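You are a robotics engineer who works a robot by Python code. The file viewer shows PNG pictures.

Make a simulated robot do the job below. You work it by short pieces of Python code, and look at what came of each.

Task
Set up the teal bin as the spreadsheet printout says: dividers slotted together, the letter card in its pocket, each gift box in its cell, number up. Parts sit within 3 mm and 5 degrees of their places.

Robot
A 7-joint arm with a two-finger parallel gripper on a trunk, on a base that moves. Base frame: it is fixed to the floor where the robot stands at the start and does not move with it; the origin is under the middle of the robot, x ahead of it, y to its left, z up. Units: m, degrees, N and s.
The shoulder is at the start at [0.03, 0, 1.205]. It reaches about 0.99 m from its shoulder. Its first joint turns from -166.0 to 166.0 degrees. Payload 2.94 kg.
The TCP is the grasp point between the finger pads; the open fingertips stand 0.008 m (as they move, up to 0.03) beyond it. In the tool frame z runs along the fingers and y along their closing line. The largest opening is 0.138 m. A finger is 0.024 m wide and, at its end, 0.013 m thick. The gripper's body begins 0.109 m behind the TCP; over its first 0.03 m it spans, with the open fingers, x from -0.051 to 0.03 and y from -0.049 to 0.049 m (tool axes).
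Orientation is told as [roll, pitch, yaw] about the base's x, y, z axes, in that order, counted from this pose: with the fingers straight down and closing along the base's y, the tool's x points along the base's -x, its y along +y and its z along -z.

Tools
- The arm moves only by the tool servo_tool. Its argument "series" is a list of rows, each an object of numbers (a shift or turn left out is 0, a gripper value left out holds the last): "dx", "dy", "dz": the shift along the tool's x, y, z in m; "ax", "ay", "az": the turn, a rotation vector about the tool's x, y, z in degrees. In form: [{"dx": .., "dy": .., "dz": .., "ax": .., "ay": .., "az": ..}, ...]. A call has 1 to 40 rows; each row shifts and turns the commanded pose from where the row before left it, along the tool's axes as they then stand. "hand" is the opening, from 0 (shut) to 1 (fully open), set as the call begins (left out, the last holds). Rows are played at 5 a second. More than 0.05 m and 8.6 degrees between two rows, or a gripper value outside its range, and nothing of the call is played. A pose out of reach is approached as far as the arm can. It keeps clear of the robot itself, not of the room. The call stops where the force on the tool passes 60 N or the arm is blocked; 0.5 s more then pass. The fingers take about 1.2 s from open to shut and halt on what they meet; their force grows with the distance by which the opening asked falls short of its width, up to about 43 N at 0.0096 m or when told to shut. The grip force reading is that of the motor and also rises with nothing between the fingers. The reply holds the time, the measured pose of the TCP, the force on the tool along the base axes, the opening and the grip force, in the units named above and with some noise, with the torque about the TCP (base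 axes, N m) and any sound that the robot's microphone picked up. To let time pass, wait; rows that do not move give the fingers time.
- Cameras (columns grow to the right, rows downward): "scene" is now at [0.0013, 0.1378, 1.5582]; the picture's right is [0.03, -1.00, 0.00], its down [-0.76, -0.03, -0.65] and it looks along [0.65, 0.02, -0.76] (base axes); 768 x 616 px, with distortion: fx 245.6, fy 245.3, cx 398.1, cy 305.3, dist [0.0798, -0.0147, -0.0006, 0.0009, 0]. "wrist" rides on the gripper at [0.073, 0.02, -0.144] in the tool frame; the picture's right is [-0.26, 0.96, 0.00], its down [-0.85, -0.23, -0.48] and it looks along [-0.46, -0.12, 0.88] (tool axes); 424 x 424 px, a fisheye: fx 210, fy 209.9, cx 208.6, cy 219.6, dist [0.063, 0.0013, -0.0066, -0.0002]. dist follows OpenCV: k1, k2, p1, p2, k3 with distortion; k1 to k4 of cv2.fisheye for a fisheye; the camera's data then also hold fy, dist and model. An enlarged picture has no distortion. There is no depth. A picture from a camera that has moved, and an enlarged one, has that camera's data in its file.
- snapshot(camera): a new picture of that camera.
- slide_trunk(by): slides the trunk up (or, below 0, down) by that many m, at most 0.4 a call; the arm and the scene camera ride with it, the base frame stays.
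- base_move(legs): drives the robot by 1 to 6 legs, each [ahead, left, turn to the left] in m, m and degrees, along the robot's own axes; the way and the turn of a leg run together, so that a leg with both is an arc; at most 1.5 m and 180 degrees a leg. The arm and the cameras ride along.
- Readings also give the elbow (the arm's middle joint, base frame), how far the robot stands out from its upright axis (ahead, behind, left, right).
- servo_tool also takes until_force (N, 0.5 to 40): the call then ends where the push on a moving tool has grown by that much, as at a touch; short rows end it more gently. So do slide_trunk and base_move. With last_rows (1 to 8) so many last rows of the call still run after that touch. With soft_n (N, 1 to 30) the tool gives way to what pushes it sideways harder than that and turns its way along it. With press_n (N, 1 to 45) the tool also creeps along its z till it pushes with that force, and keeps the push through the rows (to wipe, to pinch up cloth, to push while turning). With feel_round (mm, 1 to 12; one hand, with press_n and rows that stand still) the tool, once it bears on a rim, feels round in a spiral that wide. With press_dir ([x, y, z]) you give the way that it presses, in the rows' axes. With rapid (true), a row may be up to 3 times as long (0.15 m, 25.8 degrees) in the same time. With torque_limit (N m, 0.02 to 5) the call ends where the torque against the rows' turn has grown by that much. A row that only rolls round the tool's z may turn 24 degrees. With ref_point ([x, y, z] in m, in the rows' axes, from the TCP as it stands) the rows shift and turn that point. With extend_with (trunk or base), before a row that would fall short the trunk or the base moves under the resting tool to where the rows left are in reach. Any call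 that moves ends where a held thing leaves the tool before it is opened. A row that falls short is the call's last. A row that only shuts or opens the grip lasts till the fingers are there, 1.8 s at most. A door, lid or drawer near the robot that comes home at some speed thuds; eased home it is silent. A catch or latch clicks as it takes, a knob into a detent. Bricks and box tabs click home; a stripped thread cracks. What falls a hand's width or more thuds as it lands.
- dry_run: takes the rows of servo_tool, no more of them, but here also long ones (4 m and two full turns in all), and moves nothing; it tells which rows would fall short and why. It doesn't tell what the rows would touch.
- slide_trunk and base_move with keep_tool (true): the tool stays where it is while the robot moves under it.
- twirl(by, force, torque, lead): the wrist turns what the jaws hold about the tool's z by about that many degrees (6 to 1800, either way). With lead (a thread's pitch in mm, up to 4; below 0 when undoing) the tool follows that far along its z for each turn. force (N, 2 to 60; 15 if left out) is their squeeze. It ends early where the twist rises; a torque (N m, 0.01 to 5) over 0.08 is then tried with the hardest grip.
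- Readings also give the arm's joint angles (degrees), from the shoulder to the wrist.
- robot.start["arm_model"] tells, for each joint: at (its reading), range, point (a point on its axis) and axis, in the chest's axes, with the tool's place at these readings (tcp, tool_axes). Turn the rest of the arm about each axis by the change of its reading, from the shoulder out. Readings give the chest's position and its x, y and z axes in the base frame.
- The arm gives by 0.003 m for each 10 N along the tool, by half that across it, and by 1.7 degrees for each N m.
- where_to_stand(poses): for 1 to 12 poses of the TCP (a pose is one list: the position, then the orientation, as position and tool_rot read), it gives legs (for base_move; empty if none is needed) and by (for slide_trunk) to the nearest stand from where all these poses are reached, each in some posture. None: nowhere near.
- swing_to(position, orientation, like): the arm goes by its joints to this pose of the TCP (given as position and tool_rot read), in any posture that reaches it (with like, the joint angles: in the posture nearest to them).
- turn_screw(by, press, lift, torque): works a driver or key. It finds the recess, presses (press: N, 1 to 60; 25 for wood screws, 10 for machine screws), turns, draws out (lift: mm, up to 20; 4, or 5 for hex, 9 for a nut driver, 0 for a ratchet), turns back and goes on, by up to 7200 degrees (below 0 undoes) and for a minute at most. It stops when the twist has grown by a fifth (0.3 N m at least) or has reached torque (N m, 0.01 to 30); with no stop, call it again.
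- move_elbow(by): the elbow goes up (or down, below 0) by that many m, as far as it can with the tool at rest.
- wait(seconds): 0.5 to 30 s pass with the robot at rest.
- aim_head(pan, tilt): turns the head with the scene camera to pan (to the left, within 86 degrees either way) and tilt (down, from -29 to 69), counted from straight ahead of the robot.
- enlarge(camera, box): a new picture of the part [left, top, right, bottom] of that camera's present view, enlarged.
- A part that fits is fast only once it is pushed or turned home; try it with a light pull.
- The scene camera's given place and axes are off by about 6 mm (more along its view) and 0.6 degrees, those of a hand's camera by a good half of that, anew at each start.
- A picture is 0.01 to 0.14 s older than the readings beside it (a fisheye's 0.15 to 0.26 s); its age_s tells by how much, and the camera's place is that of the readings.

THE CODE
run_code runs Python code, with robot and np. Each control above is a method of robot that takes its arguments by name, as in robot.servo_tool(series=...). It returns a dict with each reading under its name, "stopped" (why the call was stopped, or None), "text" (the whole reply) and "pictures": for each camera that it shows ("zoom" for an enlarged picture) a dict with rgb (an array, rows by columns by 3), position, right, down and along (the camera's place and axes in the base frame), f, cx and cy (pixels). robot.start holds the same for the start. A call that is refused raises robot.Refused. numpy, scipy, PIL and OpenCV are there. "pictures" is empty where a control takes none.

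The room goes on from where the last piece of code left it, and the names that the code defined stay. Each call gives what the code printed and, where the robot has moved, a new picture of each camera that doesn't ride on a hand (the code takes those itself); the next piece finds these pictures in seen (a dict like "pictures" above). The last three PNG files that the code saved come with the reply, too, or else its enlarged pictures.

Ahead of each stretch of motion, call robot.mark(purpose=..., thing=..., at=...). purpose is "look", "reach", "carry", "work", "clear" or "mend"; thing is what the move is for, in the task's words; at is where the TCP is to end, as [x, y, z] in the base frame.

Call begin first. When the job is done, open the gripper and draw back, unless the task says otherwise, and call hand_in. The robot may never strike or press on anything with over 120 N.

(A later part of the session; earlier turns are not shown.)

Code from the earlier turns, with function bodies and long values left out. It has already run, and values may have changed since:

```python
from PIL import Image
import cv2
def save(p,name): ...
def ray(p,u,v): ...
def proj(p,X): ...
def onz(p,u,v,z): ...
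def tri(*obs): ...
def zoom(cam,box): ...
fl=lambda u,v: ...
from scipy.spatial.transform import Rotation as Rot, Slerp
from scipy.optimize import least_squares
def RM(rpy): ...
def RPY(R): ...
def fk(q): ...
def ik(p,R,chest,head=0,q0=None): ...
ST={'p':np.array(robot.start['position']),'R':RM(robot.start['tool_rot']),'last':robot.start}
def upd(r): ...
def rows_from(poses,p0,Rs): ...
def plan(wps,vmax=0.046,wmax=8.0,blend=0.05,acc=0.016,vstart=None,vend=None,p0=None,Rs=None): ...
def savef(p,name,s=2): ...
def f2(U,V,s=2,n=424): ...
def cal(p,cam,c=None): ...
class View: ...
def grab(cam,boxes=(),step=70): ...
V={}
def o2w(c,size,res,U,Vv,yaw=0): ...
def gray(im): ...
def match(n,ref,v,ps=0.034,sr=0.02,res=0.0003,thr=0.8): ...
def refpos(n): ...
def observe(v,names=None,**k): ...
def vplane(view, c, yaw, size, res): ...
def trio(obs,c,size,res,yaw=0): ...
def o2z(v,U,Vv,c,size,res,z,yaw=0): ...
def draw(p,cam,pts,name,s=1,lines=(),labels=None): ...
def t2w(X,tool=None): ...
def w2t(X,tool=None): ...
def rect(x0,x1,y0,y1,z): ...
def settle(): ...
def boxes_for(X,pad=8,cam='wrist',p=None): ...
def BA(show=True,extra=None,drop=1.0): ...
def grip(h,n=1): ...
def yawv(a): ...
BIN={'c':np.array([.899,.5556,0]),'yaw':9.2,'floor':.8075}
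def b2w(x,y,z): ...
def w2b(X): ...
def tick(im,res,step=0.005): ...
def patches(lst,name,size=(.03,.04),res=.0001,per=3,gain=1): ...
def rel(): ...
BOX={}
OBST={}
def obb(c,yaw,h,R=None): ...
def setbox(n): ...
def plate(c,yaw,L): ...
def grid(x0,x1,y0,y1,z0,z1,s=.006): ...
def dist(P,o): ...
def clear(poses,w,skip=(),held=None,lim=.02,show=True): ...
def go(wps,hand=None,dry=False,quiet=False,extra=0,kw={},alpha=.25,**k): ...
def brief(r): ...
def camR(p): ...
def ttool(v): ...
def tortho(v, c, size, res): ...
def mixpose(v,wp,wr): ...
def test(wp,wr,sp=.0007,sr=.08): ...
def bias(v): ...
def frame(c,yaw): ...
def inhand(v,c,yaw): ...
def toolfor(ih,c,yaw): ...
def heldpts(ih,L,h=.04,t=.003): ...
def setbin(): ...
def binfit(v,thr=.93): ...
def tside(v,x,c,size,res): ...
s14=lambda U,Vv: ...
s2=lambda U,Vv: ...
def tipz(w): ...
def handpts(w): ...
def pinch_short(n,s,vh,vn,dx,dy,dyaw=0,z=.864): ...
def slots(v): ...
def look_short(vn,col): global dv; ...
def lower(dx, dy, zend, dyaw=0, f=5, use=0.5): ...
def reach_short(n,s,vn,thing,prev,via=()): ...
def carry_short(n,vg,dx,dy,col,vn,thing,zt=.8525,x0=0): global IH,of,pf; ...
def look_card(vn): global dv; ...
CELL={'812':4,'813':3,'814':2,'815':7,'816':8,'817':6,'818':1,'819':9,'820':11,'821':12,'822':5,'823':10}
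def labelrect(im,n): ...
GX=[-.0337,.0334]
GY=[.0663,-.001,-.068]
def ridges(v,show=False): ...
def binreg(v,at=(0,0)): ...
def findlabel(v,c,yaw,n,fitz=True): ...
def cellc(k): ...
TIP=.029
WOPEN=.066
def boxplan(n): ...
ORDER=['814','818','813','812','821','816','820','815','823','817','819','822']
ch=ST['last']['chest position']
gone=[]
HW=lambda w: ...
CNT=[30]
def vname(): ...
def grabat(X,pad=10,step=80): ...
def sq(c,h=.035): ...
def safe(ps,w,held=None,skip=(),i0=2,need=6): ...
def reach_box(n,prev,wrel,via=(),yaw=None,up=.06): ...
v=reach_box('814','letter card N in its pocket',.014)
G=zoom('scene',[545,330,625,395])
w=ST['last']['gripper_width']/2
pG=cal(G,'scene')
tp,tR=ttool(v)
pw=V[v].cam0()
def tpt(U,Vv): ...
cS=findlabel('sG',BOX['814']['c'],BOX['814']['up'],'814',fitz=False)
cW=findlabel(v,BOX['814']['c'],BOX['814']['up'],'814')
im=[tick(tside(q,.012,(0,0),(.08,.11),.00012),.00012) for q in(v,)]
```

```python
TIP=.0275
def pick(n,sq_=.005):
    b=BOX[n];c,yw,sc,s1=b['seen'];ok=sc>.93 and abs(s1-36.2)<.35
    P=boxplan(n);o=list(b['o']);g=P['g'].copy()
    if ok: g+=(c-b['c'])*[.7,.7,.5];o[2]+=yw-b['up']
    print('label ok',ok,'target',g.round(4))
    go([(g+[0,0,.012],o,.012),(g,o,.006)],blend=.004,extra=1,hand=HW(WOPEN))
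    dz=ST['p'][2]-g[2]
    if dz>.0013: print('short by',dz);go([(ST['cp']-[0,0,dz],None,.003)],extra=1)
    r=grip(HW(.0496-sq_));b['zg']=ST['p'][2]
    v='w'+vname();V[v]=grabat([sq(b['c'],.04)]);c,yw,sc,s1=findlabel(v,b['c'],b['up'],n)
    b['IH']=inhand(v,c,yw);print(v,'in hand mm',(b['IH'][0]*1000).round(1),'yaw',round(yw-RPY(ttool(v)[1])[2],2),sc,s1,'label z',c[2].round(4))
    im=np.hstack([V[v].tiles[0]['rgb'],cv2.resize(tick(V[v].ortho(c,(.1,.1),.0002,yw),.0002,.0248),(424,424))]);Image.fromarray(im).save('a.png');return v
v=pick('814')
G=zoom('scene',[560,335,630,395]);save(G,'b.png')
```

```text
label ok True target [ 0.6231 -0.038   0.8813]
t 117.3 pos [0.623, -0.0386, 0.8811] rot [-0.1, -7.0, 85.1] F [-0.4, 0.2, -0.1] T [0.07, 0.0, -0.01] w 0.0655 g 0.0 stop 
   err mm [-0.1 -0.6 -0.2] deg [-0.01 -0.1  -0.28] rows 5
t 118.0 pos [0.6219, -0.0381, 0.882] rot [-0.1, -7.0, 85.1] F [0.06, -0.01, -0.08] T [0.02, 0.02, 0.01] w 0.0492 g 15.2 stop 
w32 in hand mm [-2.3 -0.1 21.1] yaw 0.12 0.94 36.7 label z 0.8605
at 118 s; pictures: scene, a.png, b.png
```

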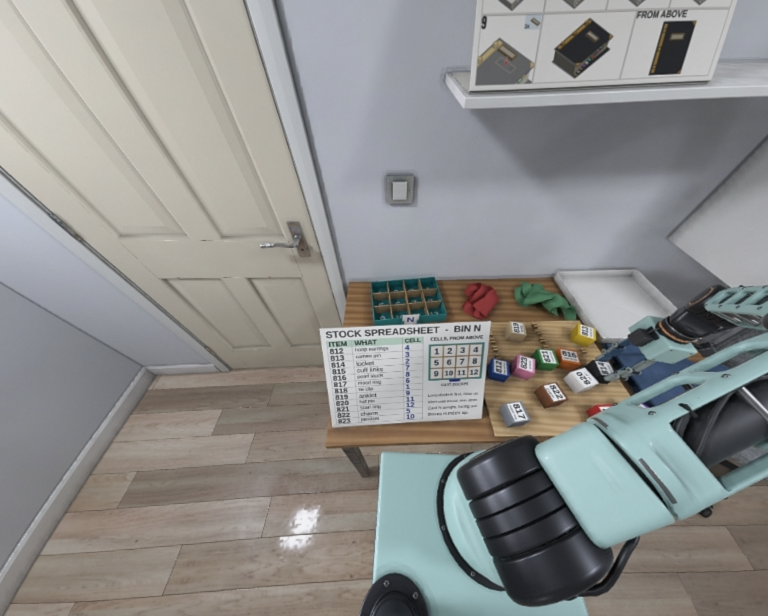

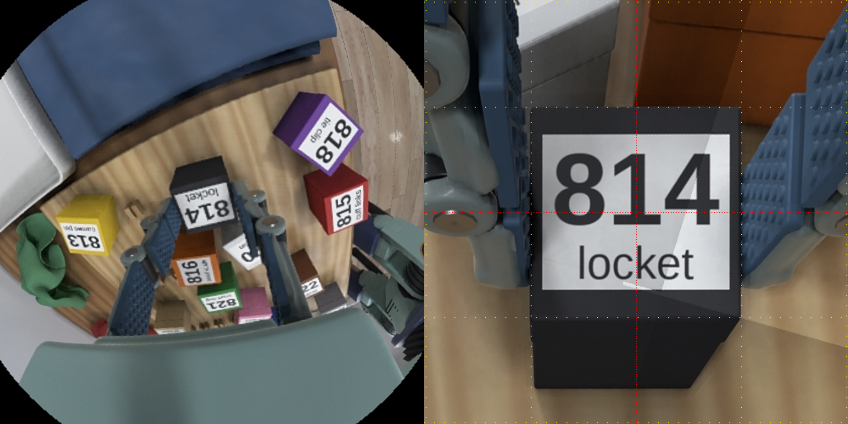

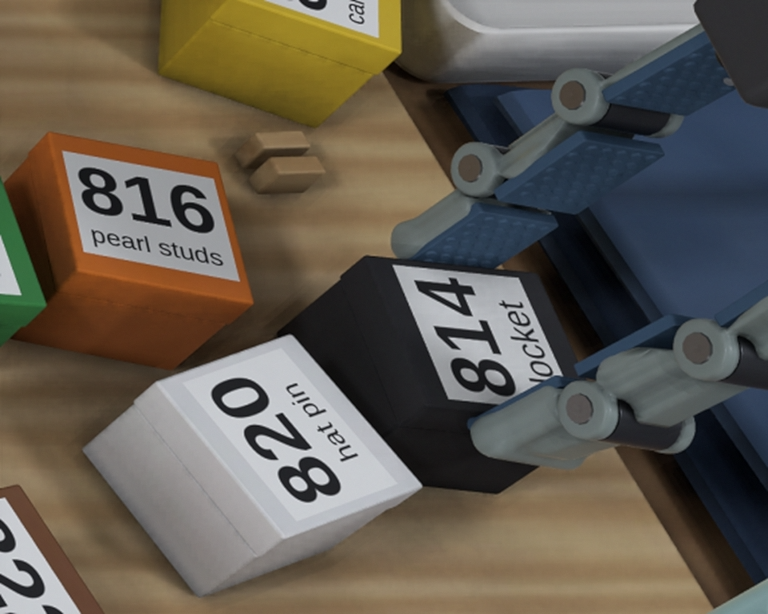

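```python
pG=cal(G,'scene');b=BOX['814'];nrm=yawv(b['up'])[1];o_,d_=ray(pG,468,424);X=o_+d_*(((b['c']+.0248*nrm)-o_)@nrm)/(d_@nrm);print('pad corner below top mm',((b['c'][2]-X[2])*1000).round(1))
def measure_held(n,tag=''):
    b=BOX[n];k=CELL[n];cc=cellc(k);v='w'+vname()
    pred=ST['p']+ST['R']@b['IH'][0]
    V[v]=grabat([sq(pred,.03)+sq(b2w(*cc,.846),.075)]);s='s'+v[1:];V[s]=grab('scene',[[362,265,452,330]],step=90)
    p,R=ttool(v);pred=p+R@b['IH'][0];c,yw,sc,s1=findlabel(v,pred,RPY(R)[2],n)
    if abs(s1-36.2)>.5 or abs(c[2]-pred[2])>.004: print('label z doubtful',(c-pred).round(4),s1);c,yw,sc,s1=findlabel(v,pred,RPY(R)[2],n,fitz=False)
    off,nx,ny=binreg(v,cc);err=w2b(c)[:2]-off-cc
    print(v,n,'cell',k,'err mm',(err*1000).round(1),'yaw',round(yw-BIN['yaw'],2),'top z',c[2].round(4),'in-hand shift',((R.T@(c-pred))*1000).round(1),'q',sc,s1,'reg',(off*1000).round(1),nx,ny)
    im=np.hstack([V[v].tiles[0]['rgb'],cv2.resize(V[v].ortho(b2w(*(cc+off),c[2] if tag else .846),(.15,.15),.0003,BIN['yaw']),(424,424)),cv2.resize(V[s].tiles[1]['rgb'][140:530,110:690],(630,424))]);Image.fromarray(im).save('b.png' if tag else 'a.png')
    b['err']=(err,yw-BIN['yaw'],c[2]);return err,yw-BIN['yaw']
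def carry_box(n,via=()):
    b=BOX[n];k=CELL[n];h=b['c'][2]-.8117;OBST.pop(n,None)
    pf,Rf=toolfor(b['IH'],b2w(*cellc(k),.8059+h),BIN['yaw']);pf[2]=b['zg']-.0058;of=RPY(Rf).round(2).tolist();b['pf']=pf
    p=ST['cp'];oc=RPY(ST['cR']);oc[2]+=360*round((ST['yaw']-oc[2])/360)
    wps=[(p+[0,0,.095],oc.tolist(),.03)]+list(via)+[(pf+[0,0,.095],of),(pf+[0,0,.048],of,.02)]
    ps=go(wps,dry=True,blend=.035);safe(ps,.05,held=grid(-.025,.025,-.025,.025,-h,0)@b['IH'][1].T+b['IH'][0],i0=3,need=5)
    rr=robot.dry_run(series=rows_from(ps,ST['cp'],ST['cR'])[:40])['text'];assert rr.startswith('every row'),rr
    robot.mark(purpose='carry',thing=f'gift box {n} to cell {k}',at=pf.tolist())
    r=go(wps,blend=.035,extra=3);print(ST['last']['joint angles']);assert not r['stopped'] and r['gripper_width']>.046
    return measure_held(n)
carry_box('814')
```

```text
pad corner below top mm 10.3
22 rows every row is in reach
clear {'held-binF': 9.4, 'held-s_left': 9.5, 'held-longF': 9.6, 'held-s_mid': 10.1}
t 123.1 pos [0.9571, 0.5998, 0.9244] rot [-0.1, -7.3, 8.9] F [0.25, 0.09, -0.08] T [0.02, 0.0, 0.0] w 0.0492 g 16.0 stop 
   err mm [-1.4  2.1  0.2] deg [ 0.06 -0.32 -0.05] rows 25
[-12.8, 66.4, 1.9, 49.7, -2.9, 56.6, 6.1]
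label z doubtful [ 0.      0.     -0.0002] 36.8
w33 814 cell 2 err mm [1.1 2.4] yaw -0.02 top z 0.9023 in-hand shift [ 0.  0. -0.] q 0.85 36.8 reg [-0.4  1.1] 16 15
at 123 s; pictures: scene, a.png
```

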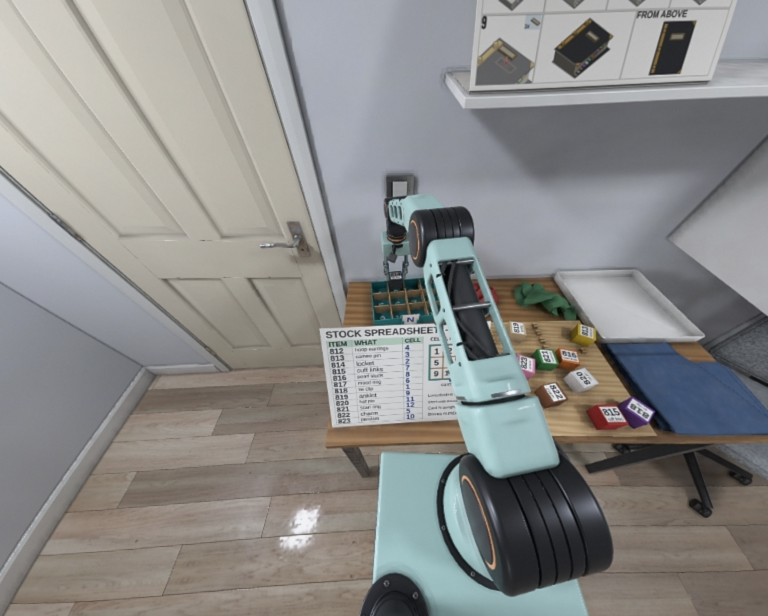

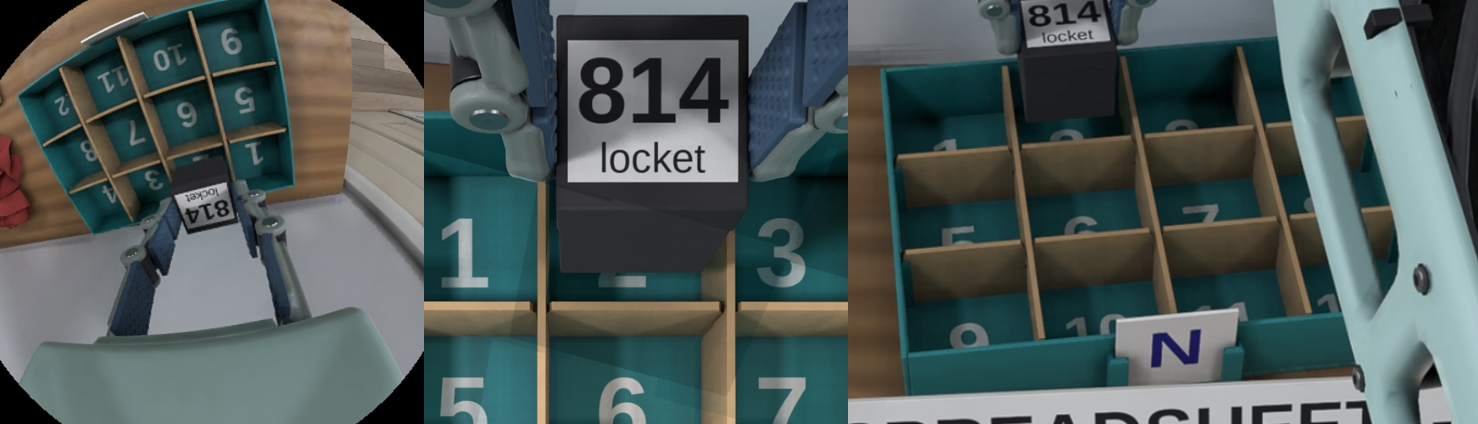

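```python
def place(n,use=.6):
    b=BOX[n];err,dyaw,_=b['err'];ex,ey=yawv(BIN['yaw']);e=(ST['p']-ST['cp'])*[1,1,0]
    t=ST['cp']+use*e-err[0]*ex-err[1]*ey;o=RPY(ST['cR'])-[0,0,dyaw*.7];z=ST['cp'][2]
    r=go([([t[0],t[1],z-.012],o.tolist(),.005),([t[0],t[1],b['pf'][2]-.004],o.tolist(),.005)],blend=.004,kw=dict(until_force=3))
    print('z above expected mm',((ST['p'][2]-b['pf'][2])*1000).round(1))
    return measure_held(n,'down')
place('814')
G=zoom('scene',[378,270,418,305]);save(G,'c.png')
```

```text
t 126.0 pos [0.9557, 0.5961, 0.8761] rot [-0.1, -7.3, 8.9] F [0.2, 0.2, 0.4] T [0.02, 0.03, -0.02] w 0.0492 g 15.5 stop stopped in row 11: the force on the tool changed by as much as was ask
   err mm [-1.1 -0.6  0. ] deg [ 0.05 -0.24 -0.05] rows 11
z above expected mm -0.1
label z doubtful [ 0.0001 -0.     -0.0003] 36.8
w34 814 cell 2 err mm [-0.9 -0.9] yaw 0.02 top z 0.8533 in-hand shift [ 0.1  0.  -0. ] q 0.76 36.8 reg [-1.8  1.4] 16 14
at 126 s; pictures: scene, b.png, c.png
```

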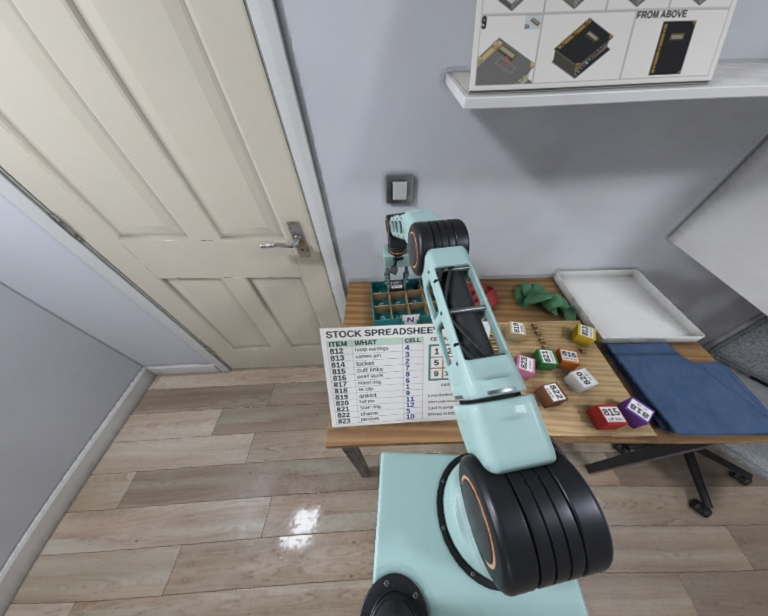

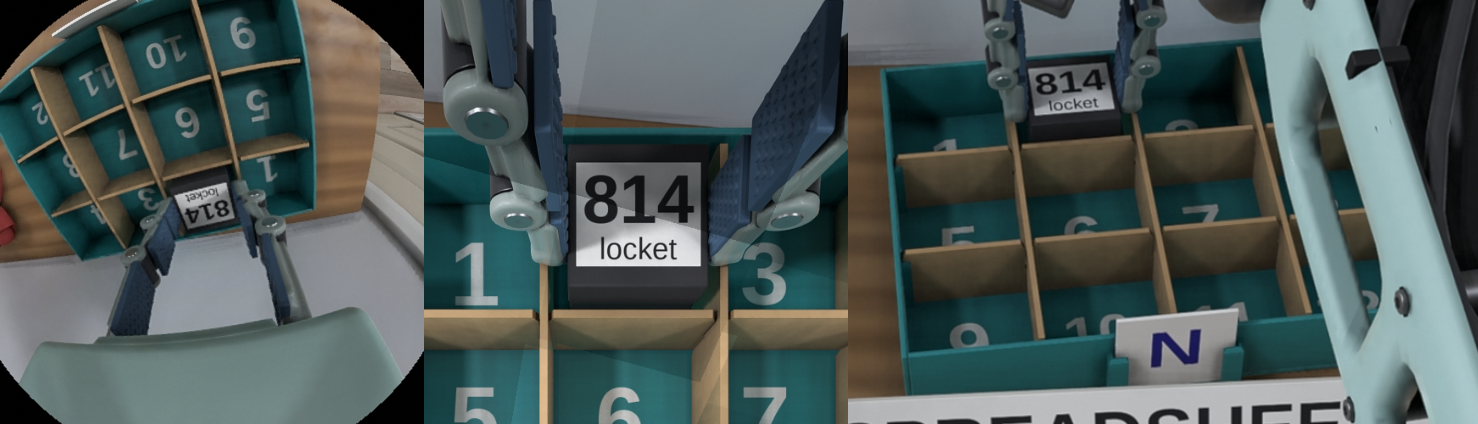

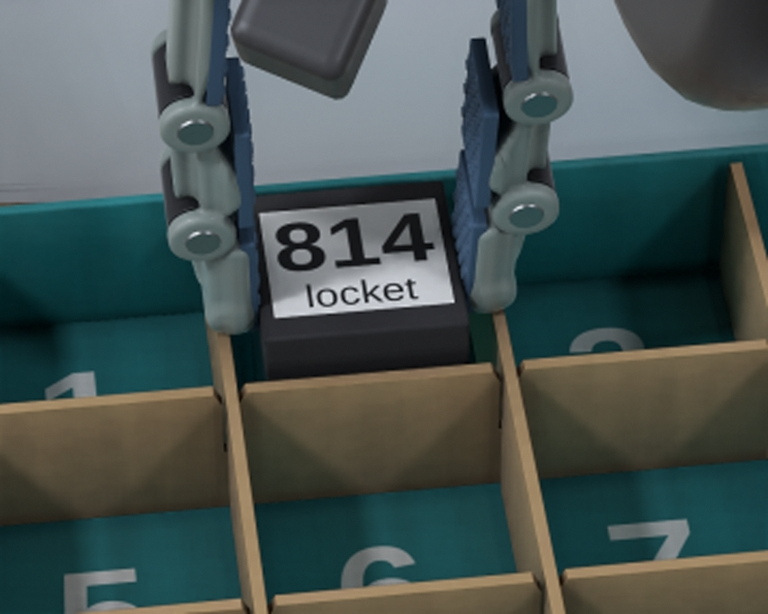

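```python
def placed(n):
    b=BOX[n];h=b['c'][2]-.8117;OBST[n+'p']=obb(b2w(*cellc(CELL[n]),.8059+h/2),BIN['yaw'],[.0248,.0248,h/2])
placed('814')
P=boxplan('818');g=P['g'];p=ST['cp'];oc=RPY(ST['cR']).tolist()
for yw in (132.2,):
    o=[0,-7,yw];go([(p+[0,0,.06],oc,.03),(g+[0,0,.06],o),(g,o,.02)],dry=True,blend=.045)
print(ST['last']['text'])
```

```text
23 rows every row is in reach
clock: 126.0
position: [0.9557, 0.5961, 0.8761]
tool_rot: [-0.1, -7.3, 8.9]
ft_force: [0.2, 0.2, 0.4]
torque: [0.02, 0.03, -0.02]
gripper_width: 0.0492
grip_force: 15.5
joint angles: [-12.6, 70.6, 1.8, 49.7, -2.9, 52.4, 5.9]
elbow: [0.6161, 0.5125, 1.2898]
joints allow a turn about the tool's z of: [180.0, -190.0]
trunk travel left (down, up): [-0.425, 0.029]
robot x, y, heading: [0.2373, 0.4342, -0.1]
stands out: [0.754, 0.283, 0.283, 0.283]
chest position: [0.2393, 0.434, 1.2045]
chest axes: [[1.0, 0.0015, 0.0001], [-0.0015, 1.0, 0.0], [-0.0001, 0.0, 1.0]]
head pan, tilt: [2.0, 49.4]
stopped in row 11: the force on the tool changed by as much as was asked; the commanded pose now lies on the row's line, as far along as the tool got
at 126 s; pictures: scene
```

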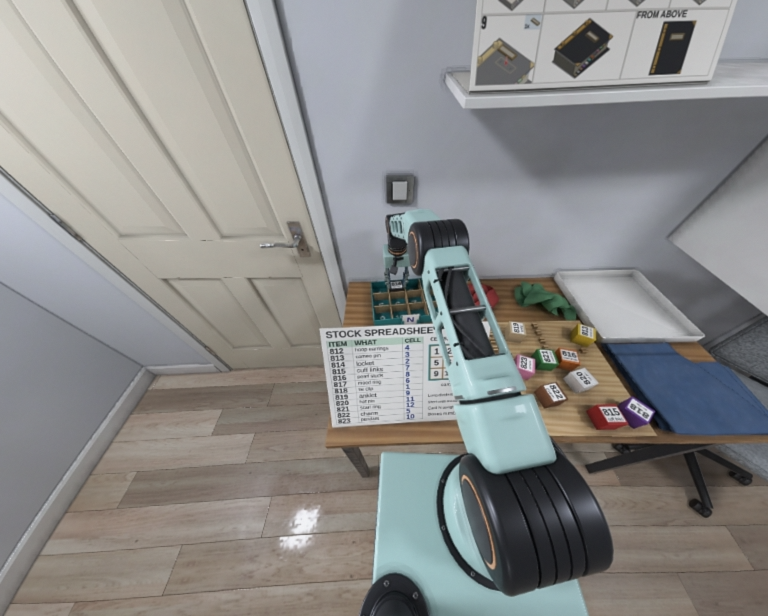

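```python
def check_placed(names,s=None):
    s=s or 's'+str(CNT[0]);off,nx,ny=binreg(s)
    for n in names:
        b=BOX[n];cc=cellc(CELL[n]);c,yw,sc,s1=findlabel(s,b2w(*cc,b['c'][2]-.0058),BIN['yaw'],n,fitz=False)
        print('  placed',n,'cell',CELL[n],'err mm',((w2b(c)[:2]-off-cc)*1000).round(1),'yaw',round(yw-BIN['yaw'],1),'q',sc,s1)
    print('  grid',(off*1000).round(1),nx,ny)
WREL=.0535
v=reach_box('818','gift box 814 in cell 2',WREL,via=[([.76,.25,.945],[0,-7,60])]);check_placed(['814'])
```

```text
22 rows every row is in reach
clear {'fing-818': 17.7, 'fing-815': 28.2}
t 126.6 pos [0.9558, 0.5961, 0.8762] rot [0.0, -6.8, 8.9] F [0.32, -0.03, -0.14] T [0.01, 0.01, 0.02] w 0.0533 g 0.0 stop 
t 131.5 pos [0.5111, -0.0635, 0.9089] rot [-0.1, -7.1, 132.5] F [-0.12, -0.57, -0.08] T [0.01, -0.01, 0.0] w 0.0533 g 0.0 stop 
   err mm [ 0.7  0.2 -0.4] deg [ 0.14 -0.01  0.25] rows 24
[86.3, 59.5, 37.6, 80.4, -39.1, 60.9, -171.4]
w35 label 818 match 0.96 aspect 36.1 offset mm [ 0.6  0.  -0.6] yaw 0.03 bias [-0.1 -0.1 -0.4]
  placed 814 cell 2 err mm [-3.4 -0.3] yaw 0.0 q 0.97 36.4
  grid [-0.   0.1] 15 18
at 132 s; pictures: scene, a.png
```

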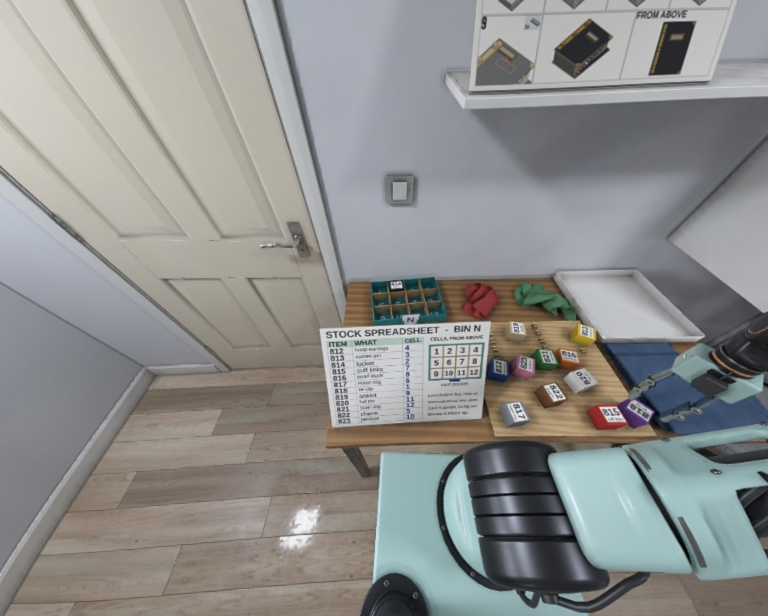

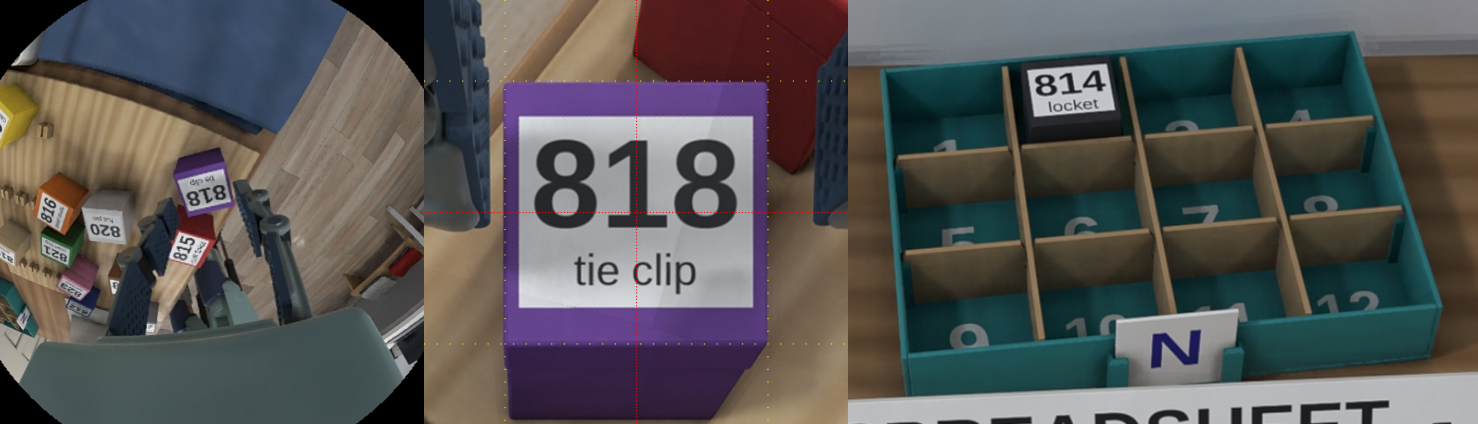

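```python
def labelcorners(im):
    g=cv2.GaussianBlur(np.log(im.astype(float).min(2)+20),(0,0),1);N=g.shape[0];c=(N-1)/2;L=[]
    for k in range(4):
        G_=np.rot90(g,k);pts=[];half=90.4 if k%2==0 else 110.5;span=95 if k%2==0 else 78
        for j in range(int(c-span),int(c+span),2):
            i0=int(c-half-8);pr=np.exp(G_[i0:i0+17,j]);d=np.diff(pr);i=d.argmax()
            if 0<i<len(d)-1: pts.append((j-c,i0+i+.5+.5*(d[i-1]-d[i+1])/(d[i-1]-2*d[i]+d[i+1]-1e-9)-c))
        P=np.array(pts);keep=np.abs(P[:,1]-np.median(P[:,1]))<3
        for _ in range(3): m=np.polyfit(P[keep,0],P[keep,1],1);keep=np.abs(np.polyval(m,P[:,0])-P[:,1])<.7
        Q=np.array([[-span,np.polyval(m,-span)],[span,np.polyval(m,span)]])
        for _ in range(k): Q=np.stack([-Q[:,1],Q[:,0]],1)
        L.append(Q)
    return L  # four edges (top,right,bottom,left) as two (col,row) points from the centre
def labelpose(v,c,yaw,n):
    c,yaw,sc,s1=findlabel(v,c,yaw,n,fitz=False);L=labelcorners(V[v].ortho(c,(.06,.06),.0002,yaw));ex,ey=yawv(yaw);o=V[v].cam0()['position']
    D=np.array([c-q[1]*.0002*ex-q[0]*.0002*ey-o for Q in L for q in Q]);ax=[0,0,1,1,0,0,1,1];val=np.array([.01808,.01808,-.0221,-.0221,-.01808,-.01808,.0221,.0221])
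    def f(x):
        R=Rot.from_euler('xyz',x[3:],degrees=True).as_matrix();t=((x[:3]-o)@R[:,2])/(D@R[:,2]);Pl=(o+t[:,None]*D-x[:3])@R
        return np.r_[(Pl[np.arange(8),ax]-val)/.00004,x[3]/.5,x[4]/3]
    s=least_squares(f,np.r_[c,0,0,yaw],x_scale=[1e-3]*3+[1]*3)
    return s.x[:3],Rot.from_euler('xyz',s.x[3:],degrees=True).as_matrix(),s.x[3:],sc,round(float(np.abs(s.fun[:8]).max()*.04),2)
def gridfit(v):
    X,Y=ridges(v);cb_=w2b(V[v].cam0()['position']);H=cb_[2]-.846
    if len(X)<2 or len(Y)<2: return np.zeros(4),len(X),len(Y)
    def f(x): return np.r_[(x[0]-x[3]*X[:,1]+(X[:,0]-cb_[0])/H*x[2]-X[:,2])/.0002,(x[1]+x[3]*Y[:,0]+(Y[:,1]-cb_[1])/H*x[2]-Y[:,2])/.0002,x[2]/.002,x[3]/.01]
    s=least_squares(f,np.zeros(4),loss='cauchy',x_scale=1e-3);return s.x,len(X),len(Y)
def boxerr(v,n,pred,yaw):
    c,R,a,sc,res=labelpose(v,pred,yaw,n);h=BOX[n]['c'][2]-.8117;bot=c-h*R[:,2];g,nx,ny=gridfit(v);cc=cellc(CELL[n]);cen=cc+g[:2]+g[3]*np.array([-cc[1],cc[0]])
    print(v,n,'cell',CELL[n],'bottom err',((w2b(bot)[:2]-cen)*1000).round(1),'top err',((w2b(c)[:2]-cen)*1000).round(1),'tilt',a[:2].round(1),'yaw',round(a[2]-BIN['yaw']-np.degrees(g[3]),2),'top over grid',round((c[2]-.846-g[2])*1000,1),'q',sc,res,'grid',(g[:3]*1000).round(1),nx,ny)
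    return w2b(bot)[:2]-cen,a[2]-BIN['yaw']-np.degrees(g[3]),c[2]-.846-g[2]
for v_ in('w31','w32'): print(labelpose(v_,BOX['814']['c'],BOX['814']['up'],'814')[::2])
print(labelpose('w35',BOX['818']['c'],BOX['818']['up'],'818')[::2])
for v_ in('w33','w34'):
    p,R=ttool(v_);boxerr(v_,'814',p+R@BOX['814']['IH'][0],RPY(R)[2])
for s_ in('s34','s35'): check_placed(['814'],s_)
```

```text
(array([ 0.6247, -0.0354,  0.8614]), array([-0.3762,  0.242 , 85.2826]), 0.02)
(array([ 0.6221, -0.0329,  0.8602]), array([ 0.0447, -1.158 , 85.4347]), 0.05)
(array([ 0.5087, -0.0609,  0.8614]), array([ -0.0882,   0.1899, 132.2476]), 0.01)
w33 814 cell 2 bottom err [2.5 2.7] top err [1.  2.6] tilt [ 0.2 -1.7] yaw 0.2 top over grid 56.9 q 0.85 0.06 grid [-0.2  0.8 -1.1] 16 15
w34 814 cell 2 bottom err [ 0.6 -0.5] top err [-0.9 -0.7] tilt [ 0.3 -1.6] yaw 0.18 top over grid 7.7 q 0.76 0.06 grid [-1.5  1.1 -0.9] 16 14
  placed 814 cell 2 err mm [-2.9 -0.5] yaw -0.0 q 0.8 36.4
  grid [0.  0.1] 9 15
  placed 814 cell 2 err mm [-3.4 -0.3] yaw 0.0 q 0.97 36.4
  grid [-0.   0.1] 15 18
at 132 s; pictures: none, as the robot has not moved
```

```python
def regray(v,X):
    # ray to X in the grid's own frame (x,y from the bin's middle; z over the divider tops)
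    g,nx,ny=gridfit(v) if V[v].cam=='wrist' else (np.zeros(4),9,9)
    if V[v].cam=='scene':
        off,nx,ny=binreg(v);g=np.r_[off,0,0]
    def T(P): q=w2b(P)-[g[0],g[1],.846+g[2]];return np.array([q[0]+g[3]*q[1],q[1]-g[3]*q[0],q[2]])
    o=T(V[v].cam0()['position']);x=T(X);return o,x,np.degrees(g[3]),(nx,ny)
def boxerr(w,s,n,pred,yaw,zk):
    c,R,a,sc,res=labelpose(w,pred,yaw,n);h=BOX[n]['c'][2]-.8117;cc=cellc(CELL[n]);o,x,gy,nn=regray(w,c)
    at=lambda o,x,z:(o+(x-o)*(z-o[2])/(x[2]-o[2]))[:2]
    zs=[(x[2]+.0015,.0012),(zk,.0008)];txt=''
    try:
        cs,ys,ss,s1=findlabel(s,[c[0],c[1],.846+zk],a[2],n,fitz=False)
        if ss>.6 and abs(s1-36.3)<.8:
            o2,x2,_,_=regray(s,cs);d0=at(o,x,0)-at(o2,x2,0);d1=at(o,x,1)-at(o2,x2,1)-d0;zt=-(d0@d1)/(d1@d1);miss=np.linalg.norm(d0+d1*zt)
            txt=f'ztri {zt*1000:.1f} miss {miss*1000:.1f} scene {((at(o2,x2,zk)-cc)*1000).round(1)}'
            if miss<.0015 and abs(zt-zk)<.004: zs.append((zt,.0008))
    except Exception as e: txt='scene: none'
    z=sum(a_/b_**2 for a_,b_ in zs)/sum(1/b_**2 for a_,b_ in zs);top=at(o,x,z)-cc;lean=(w2b(c-h*R[:,2])-w2b(c))[:2]
    print(w,n,'cell',CELL[n],'top err',(top*1000).round(1),'lean',(lean*1000).round(1),'yaw',round(a[2]-BIN['yaw']-gy,2),f'z {z*1000:.1f} (size {x[2]*1000:.1f} known {zk*1000:.1f})',txt,'q',sc,res,nn)
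    return top+.5*lean,a[2]-BIN['yaw']-gy
p,R=ttool('w34');boxerr('w34','s34','814',p+R@BOX['814']['IH'][0],9,.0099)
p,R=ttool('w33');boxerr('w33','s33','814',p+R@BOX['814']['IH'][0],9,.0099+.0482)
def measure_held(n,tag=''):
    b=BOX[n];k=CELL[n];cc=cellc(k);v='w'+vname();pred=ST['p']+ST['R']@b['IH'][0]
    V[v]=grabat([sq(pred,.03)+sq(b2w(*cc,.846),.085)]);s='s'+v[1:];V[s]=grab('scene',[[362,265,452,330]],step=90)
    p,R=ttool(v);pred=p+R@b['IH'][0];zk=b['c'][2]-.8525+(0 if tag and abs(ST['p'][2]-b['pf'][2])<.001 else ST['p'][2]-b['pf'][2])
    err,dy=boxerr(v,s,n,pred,RPY(R)[2],zk)
    im=np.hstack([V[v].tiles[0]['rgb'],cv2.resize(V[v].ortho(b2w(*cc,.85),(.15,.15),.0003,BIN['yaw']),(424,424)),cv2.resize(V[s].tiles[1]['rgb'][140:530,110:690],(630,424))]);Image.fromarray(im).save('b.png' if tag else 'a.png')
    b['err']=(err,dy,0);return err,dy
def pick(n,sq_=.005):
    b=BOX[n];c,yw,sc,s1=b['seen'];ok=sc>.9 and abs(s1-36.2)<.35
    P=boxplan(n);o=list(b['o']);g=P['g'].copy()
    if ok: g+=(c-b['c'])*[.7,.7,.5];o[2]+=yw-b['up']
    print('label ok',ok,'target',g.round(4))
    go([(g+[0,0,.012],o,.012),(g,o,.006)],blend=.004,extra=1,hand=HW(WOPEN))
    dz=ST['p'][2]-g[2]
    if dz>.0015: print('short by',dz);go([(ST['cp']-[0,0,dz],RPY(ST['cR']).tolist(),.003)],extra=1)
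    r=grip(HW(.0496-sq_),2);b['zg']=ST['p'][2];assert r['gripper_width']>.047 and r['grip_force']>8
    v='w'+vname();V[v]=grabat([sq(b['c'],.04)]);c,R,a,sc,res=labelpose(v,b['c'],b['up'],n)
    o_=V[v].cam0()['position'];c=o_+(c-o_)*(c[2]+.0015-o_[2])/(c[2]-o_[2])
    b['IH']=inhand(v,c,a[2]);print(v,'in hand mm',(b['IH'][0]*1000).round(1),'tilt',a[:2].round(1),'yaw',round(a[2]-RPY(ttool(v)[1])[2],2),sc,res,'label z',c[2].round(4))
    im=np.hstack([V[v].tiles[0]['rgb'],cv2.resize(tick(V[v].ortho(c,(.1,.1),.0002,a[2]),.0002,.0248),(424,424))]);Image.fromarray(im).save('c.png');return v
v=pick('818')
carry_box('818',via=[([.76,.25,.975],[0,-7,60])])
```

```text
w34 814 cell 2 top err [-2.1 -0.4] lean [1.4 0.3] yaw 0.18 z 9.8 (size 7.7 known 9.9) ztri 9.8 miss 0.1 scene [-2.2 -0.5] q 0.76 0.06 (16, 14)
w33 814 cell 2 top err [0.2 2.8] lean [1.5 0.1] yaw 0.2 z 58.3 (size 56.9 known 58.1) ztri 58.3 miss 0.4 scene [0.4 2.3] q 0.85 0.06 (16, 15)
label ok True target [ 0.5108 -0.0637  0.8816]
t 132.8 pos [0.5114, -0.0634, 0.8818] rot [-0.1, -7.1, 132.4] F [1.2, -0.1, -0.5] T [-0.04, 0.03, 0.02] w 0.0664 g 0.1 stop 
   err mm [0.6 0.3 0.2] deg [ 0.14 -0.01  0.12] rows 5
t 133.8 pos [0.5117, -0.0632, 0.8822] rot [-0.1, -7.0, 132.4] F [-0.15, -0.12, 0.23] T [-0.03, -0.01, -0.02] w 0.0492 g 16.3 stop 
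w36 in hand mm [-2.6  0.1 23.1] tilt [-0.2 -1.5] yaw 0.32 0.83 0.08 label z 0.8597
25 rows every row is in reach
clear {'held-binF': 8.5, 'held-longF': 8.7, 'held-s_left': 9.0, 'held-binL': 9.2, 'held-814p': 17.0}
t 139.5 pos [0.9467, 0.6645, 0.9237] rot [-0.1, -6.9, 8.9] F [0.05, -0.03, -0.56] T [-0.01, 0.0, 0.01] w 0.0492 g 16.7 stop 
   err mm [-0.7  1.  -0.7] deg [0.01 0.12 0.16] rows 28
[-15.5, 69.1, 9.7, 44.8, -11.9, 59.9, 15.0]
w37 818 cell 1 top err [-0.4  2.4] lean [1.3 0.1] yaw 0.35 z 55.7 (size 52.4 known 56.8) ztri 55.4 miss 0.3 scene [-1.7  2.1] q 0.85 0.07 (13, 11)
at 140 s; pictures: scene, c.png, a.png
```

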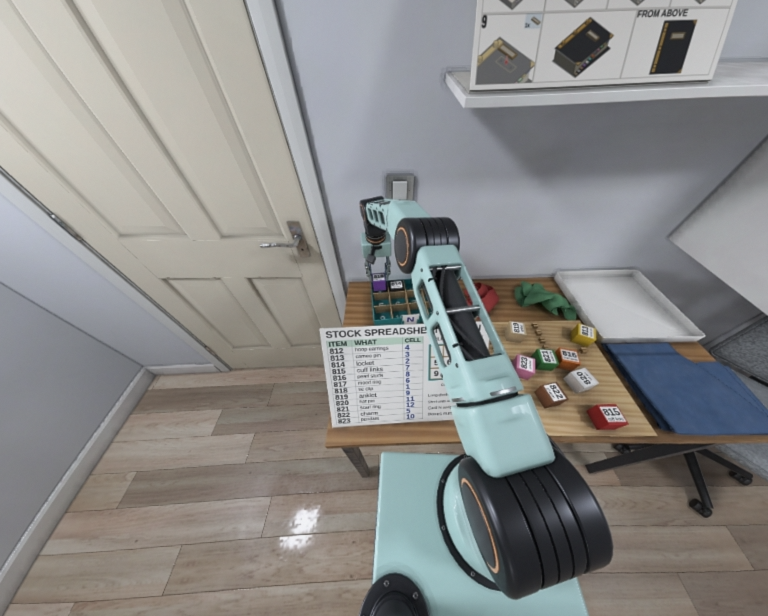

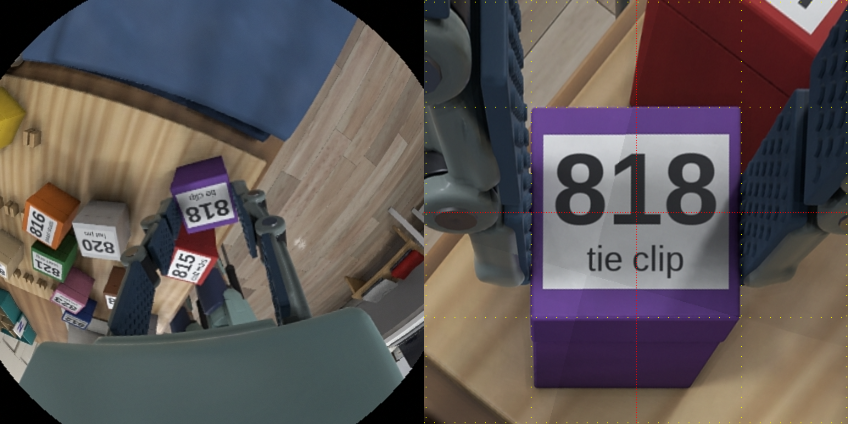

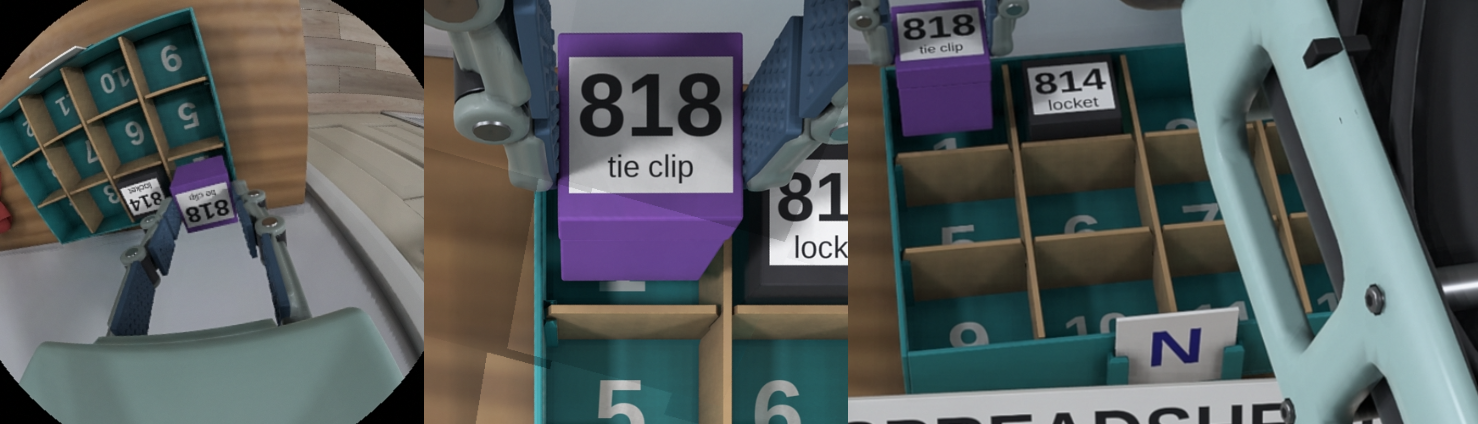

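```python
p,R=ttool('w37');pred=p+R@BOX['818']['IH'][0]
for box in ([165,160,245,240],[150,145,260,255],[175,175,240,240]):
    V['t']=View('wrist',[zoom('wrist',box)]);print(box,labelpose('t',pred,9,'818')[::2])
c,Rb,a,_,_=labelpose('t',pred,9,'818')
V['t']=View('wrist',[zoom('wrist',[160,150,250,240])])
# where the box's near face meets its bottom edge, if upright or if tilted as fitted
h=BOX['818']['c'][2]-.8117;ex,ey=yawv(a[2]);o_=V['t'].cam0()['position'];c2_=o_+(c-o_)*(c[2]+.003-o_[2])/(c[2]-o_[2])
L1=[np.array([c2_-.0245*ex+s*.0245*ey-[0,0,h] for s in(-1,1)]),np.array([c2_+sx*.0248*ex+sy*.0248*ey for sx,sy in((1,1),(1,-1),(-1,-1),(-1,1),(1,1))])]
L2=[np.array([c+Rb@[-.0245,s*.0245,-h] for s in(-1,1)]),np.array([c+Rb@[sx*.0248,sy*.0248,0] for sx,sy in((1,1),(1,-1),(-1,-1),(-1,1),(1,1))])]
Image.fromarray(np.hstack([draw(V['t'].tiles[0],'wrist',[],None,1.7,L) for L in(L1,L2)])).save('b.png')
```

```text
[165, 160, 245, 240] (array([0.9537, 0.6664, 0.8989]), array([ 0.148 , -1.423 ,  9.3264]), 0.07)
[150, 145, 260, 255] (array([0.9535, 0.6665, 0.8992]), array([ 0.1361, -1.3992,  9.3256]), 0.06)
[175, 175, 240, 240] (array([0.9537, 0.6664, 0.899 ]), array([ 0.1411, -1.4203,  9.3263]), 0.06)
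at 140 s; pictures: b.png
```

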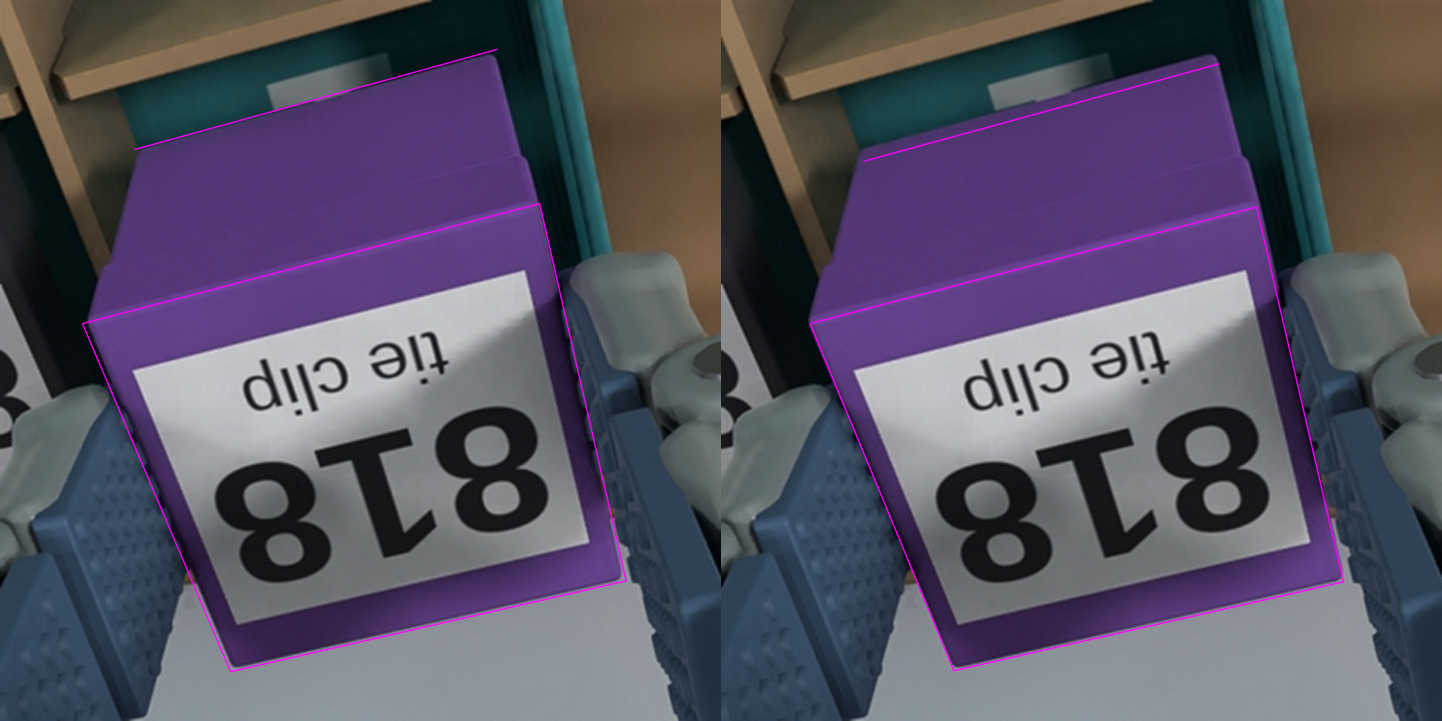

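```python
def boxerr(w,s,n,pred,yaw,zk):
    c,yw,sc,s1=findlabel(w,pred,yaw,n,fitz=False);oc_=V[w].cam0()['position'];c=oc_+(c-oc_)*36.15/s1
    c,yw,sc,s1=findlabel(w,c,yw,n,fitz=False);cc=cellc(CELL[n]);o,x,gy,nn=regray(w,c)
    at=lambda o,x,z:(o+(x-o)*(z-o[2])/(x[2]-o[2]))[:2]
    zs=[(zk,.0008)]+([(x[2],.0012)] if abs(x[2]-zk)<.004 else []);txt=''
    try:
        cs,ys,ss,s1=findlabel(s,[c[0],c[1],.846+zk],yw,n,fitz=False)
        if ss>.6 and abs(s1-36.3)<.8:
            o2,x2,_,_=regray(s,cs);d0=at(o,x,0)-at(o2,x2,0);d1=at(o,x,1)-at(o2,x2,1)-d0;zt=-(d0@d1)/(d1@d1);miss=np.linalg.norm(d0+d1*zt)
            txt=f'ztri {zt*1000:.1f} miss {miss*1000:.1f} scene {((at(o2,x2,zk)-cc)*1000).round(1)}'
            if miss<.0015 and abs(zt-zk)<.004: zs.append((zt,.0007))
    except Exception as e: txt='scene: none'
    z=sum(a_/b_**2 for a_,b_ in zs)/sum(1/b_**2 for a_,b_ in zs);top=at(o,x,z)-cc
    print(w,n,'cell',CELL[n],'ERR',(top*1000).round(1),'yaw',round(yw-BIN['yaw']-gy,2),f'z {z*1000:.1f} (size {x[2]*1000:.1f} known {zk*1000:.1f})',txt,'q',sc,nn)
    return top,yw-BIN['yaw']-gy
def place(n):
    b=BOX[n];err,dyaw,_=b['err'];assert np.abs(err).max()<.006;ex,ey=yawv(BIN['yaw']);e=(ST['p']-ST['cp'])
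    t=ST['cp']+(.7*(e@ex)+.0004-err[0])*ex+(1.0*(e@ey)-err[1])*ey;o=RPY(ST['cR'])-[0,0,dyaw*.7];z=ST['cp'][2]
    r=go([([t[0],t[1],z-.012],o.tolist(),.005),([t[0],t[1],b['pf'][2]-.004],o.tolist(),.005)],blend=.004,kw=dict(until_force=3))
    print('z above expected mm',((ST['p'][2]-b['pf'][2])*1000).round(1))
    return measure_held(n,'down')
def pick(n,sq_=.005):
    b=BOX[n];c,yw,sc,s1=b['seen'];ok=sc>.9 and abs(s1-36.2)<.35
    P=boxplan(n);o=list(b['o']);g=P['g'].copy()
    if ok: g+=(c-b['c'])*[.7,.7,.5];o[2]+=yw-b['up']
    print('label ok',ok,'target',g.round(4))
    go([(g+[0,0,.012],o,.012),(g,o,.006)],blend=.004,extra=1,hand=HW(WOPEN))
    dz=ST['p'][2]-g[2]
    if dz>.0015: print('short by',dz);go([(ST['cp']-[0,0,dz],RPY(ST['cR']).tolist(),.003)],extra=1)
    r=grip(HW(.0496-sq_),2);b['zg']=ST['p'][2];assert r['gripper_width']>.047 and r['grip_force']>8
    v='w'+vname();V[v]=grabat([sq(b['c'],.04)]);c,yw,sc,s1=findlabel(v,b['c'],b['up'],n,fitz=False)
    o_=V[v].cam0()['position'];c=o_+(c-o_)*(1+.6*(36.15/s1-1))
    b['IH']=inhand(v,c,yw);print(v,'in hand mm',(b['IH'][0]*1000).round(1),'yaw',round(yw-RPY(ttool(v)[1])[2],2),sc,s1,'label z',c[2].round(4))
    im=np.hstack([V[v].tiles[0]['rgb'],cv2.resize(tick(V[v].ortho(c,(.1,.1),.0002,yw),.0002,.0248),(424,424))]);Image.fromarray(im).save('c.png');return v
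def check_placed(names,s=None):
    s=s or 's'+str(CNT[0]);off,nx,ny=binreg(s)
    for n in names:
        b=BOX[n];cc=cellc(CELL[n]);c,yw,sc,s1=findlabel(s,b2w(*cc,.846+b['c'][2]-.8528),BIN['yaw'],n,fitz=False)
        print('  placed',n,'cell',CELL[n],'err mm',((w2b(c)[:2]-off-cc)*1000).round(1),'yaw',round(yw-BIN['yaw'],1),'q',sc,s1)
    print('  grid',(off*1000).round(1),nx,ny)
err,dy=boxerr('w37','s37','818',pred,9,.0568);BOX['818']['err']=(err,dy,0)
place('818')
```

```text
w37 818 cell 1 ERR [-0.5  2.4] yaw 0.23 z 55.8 (size 55.0 known 56.8) ztri 55.3 miss 0.3 scene [-1.7  2.1] q 0.84 (13, 11)
t 142.2 pos [0.9484, 0.6616, 0.8778] rot [-0.1, -7.0, 8.4] F [-0.1, -0.2, 0.8] T [0.0, -0.02, -0.01] w 0.0492 g 17.1 stop stopped in row 11: the force on the tool changed by as much as was ask
   err mm [ 0.3 -0.6  0. ] deg [ 0.02 -0.01 -0.22] rows 11
z above expected mm 1.4
w38 818 cell 1 ERR [ 1.8 -0.4] yaw -0.37 z 9.6 (size 10.2 known 10.9) ztri 8.3 miss 0.1 scene [ 0.  -0.7] q 0.74 (12, 11)
at 142 s; pictures: scene, b.png
```

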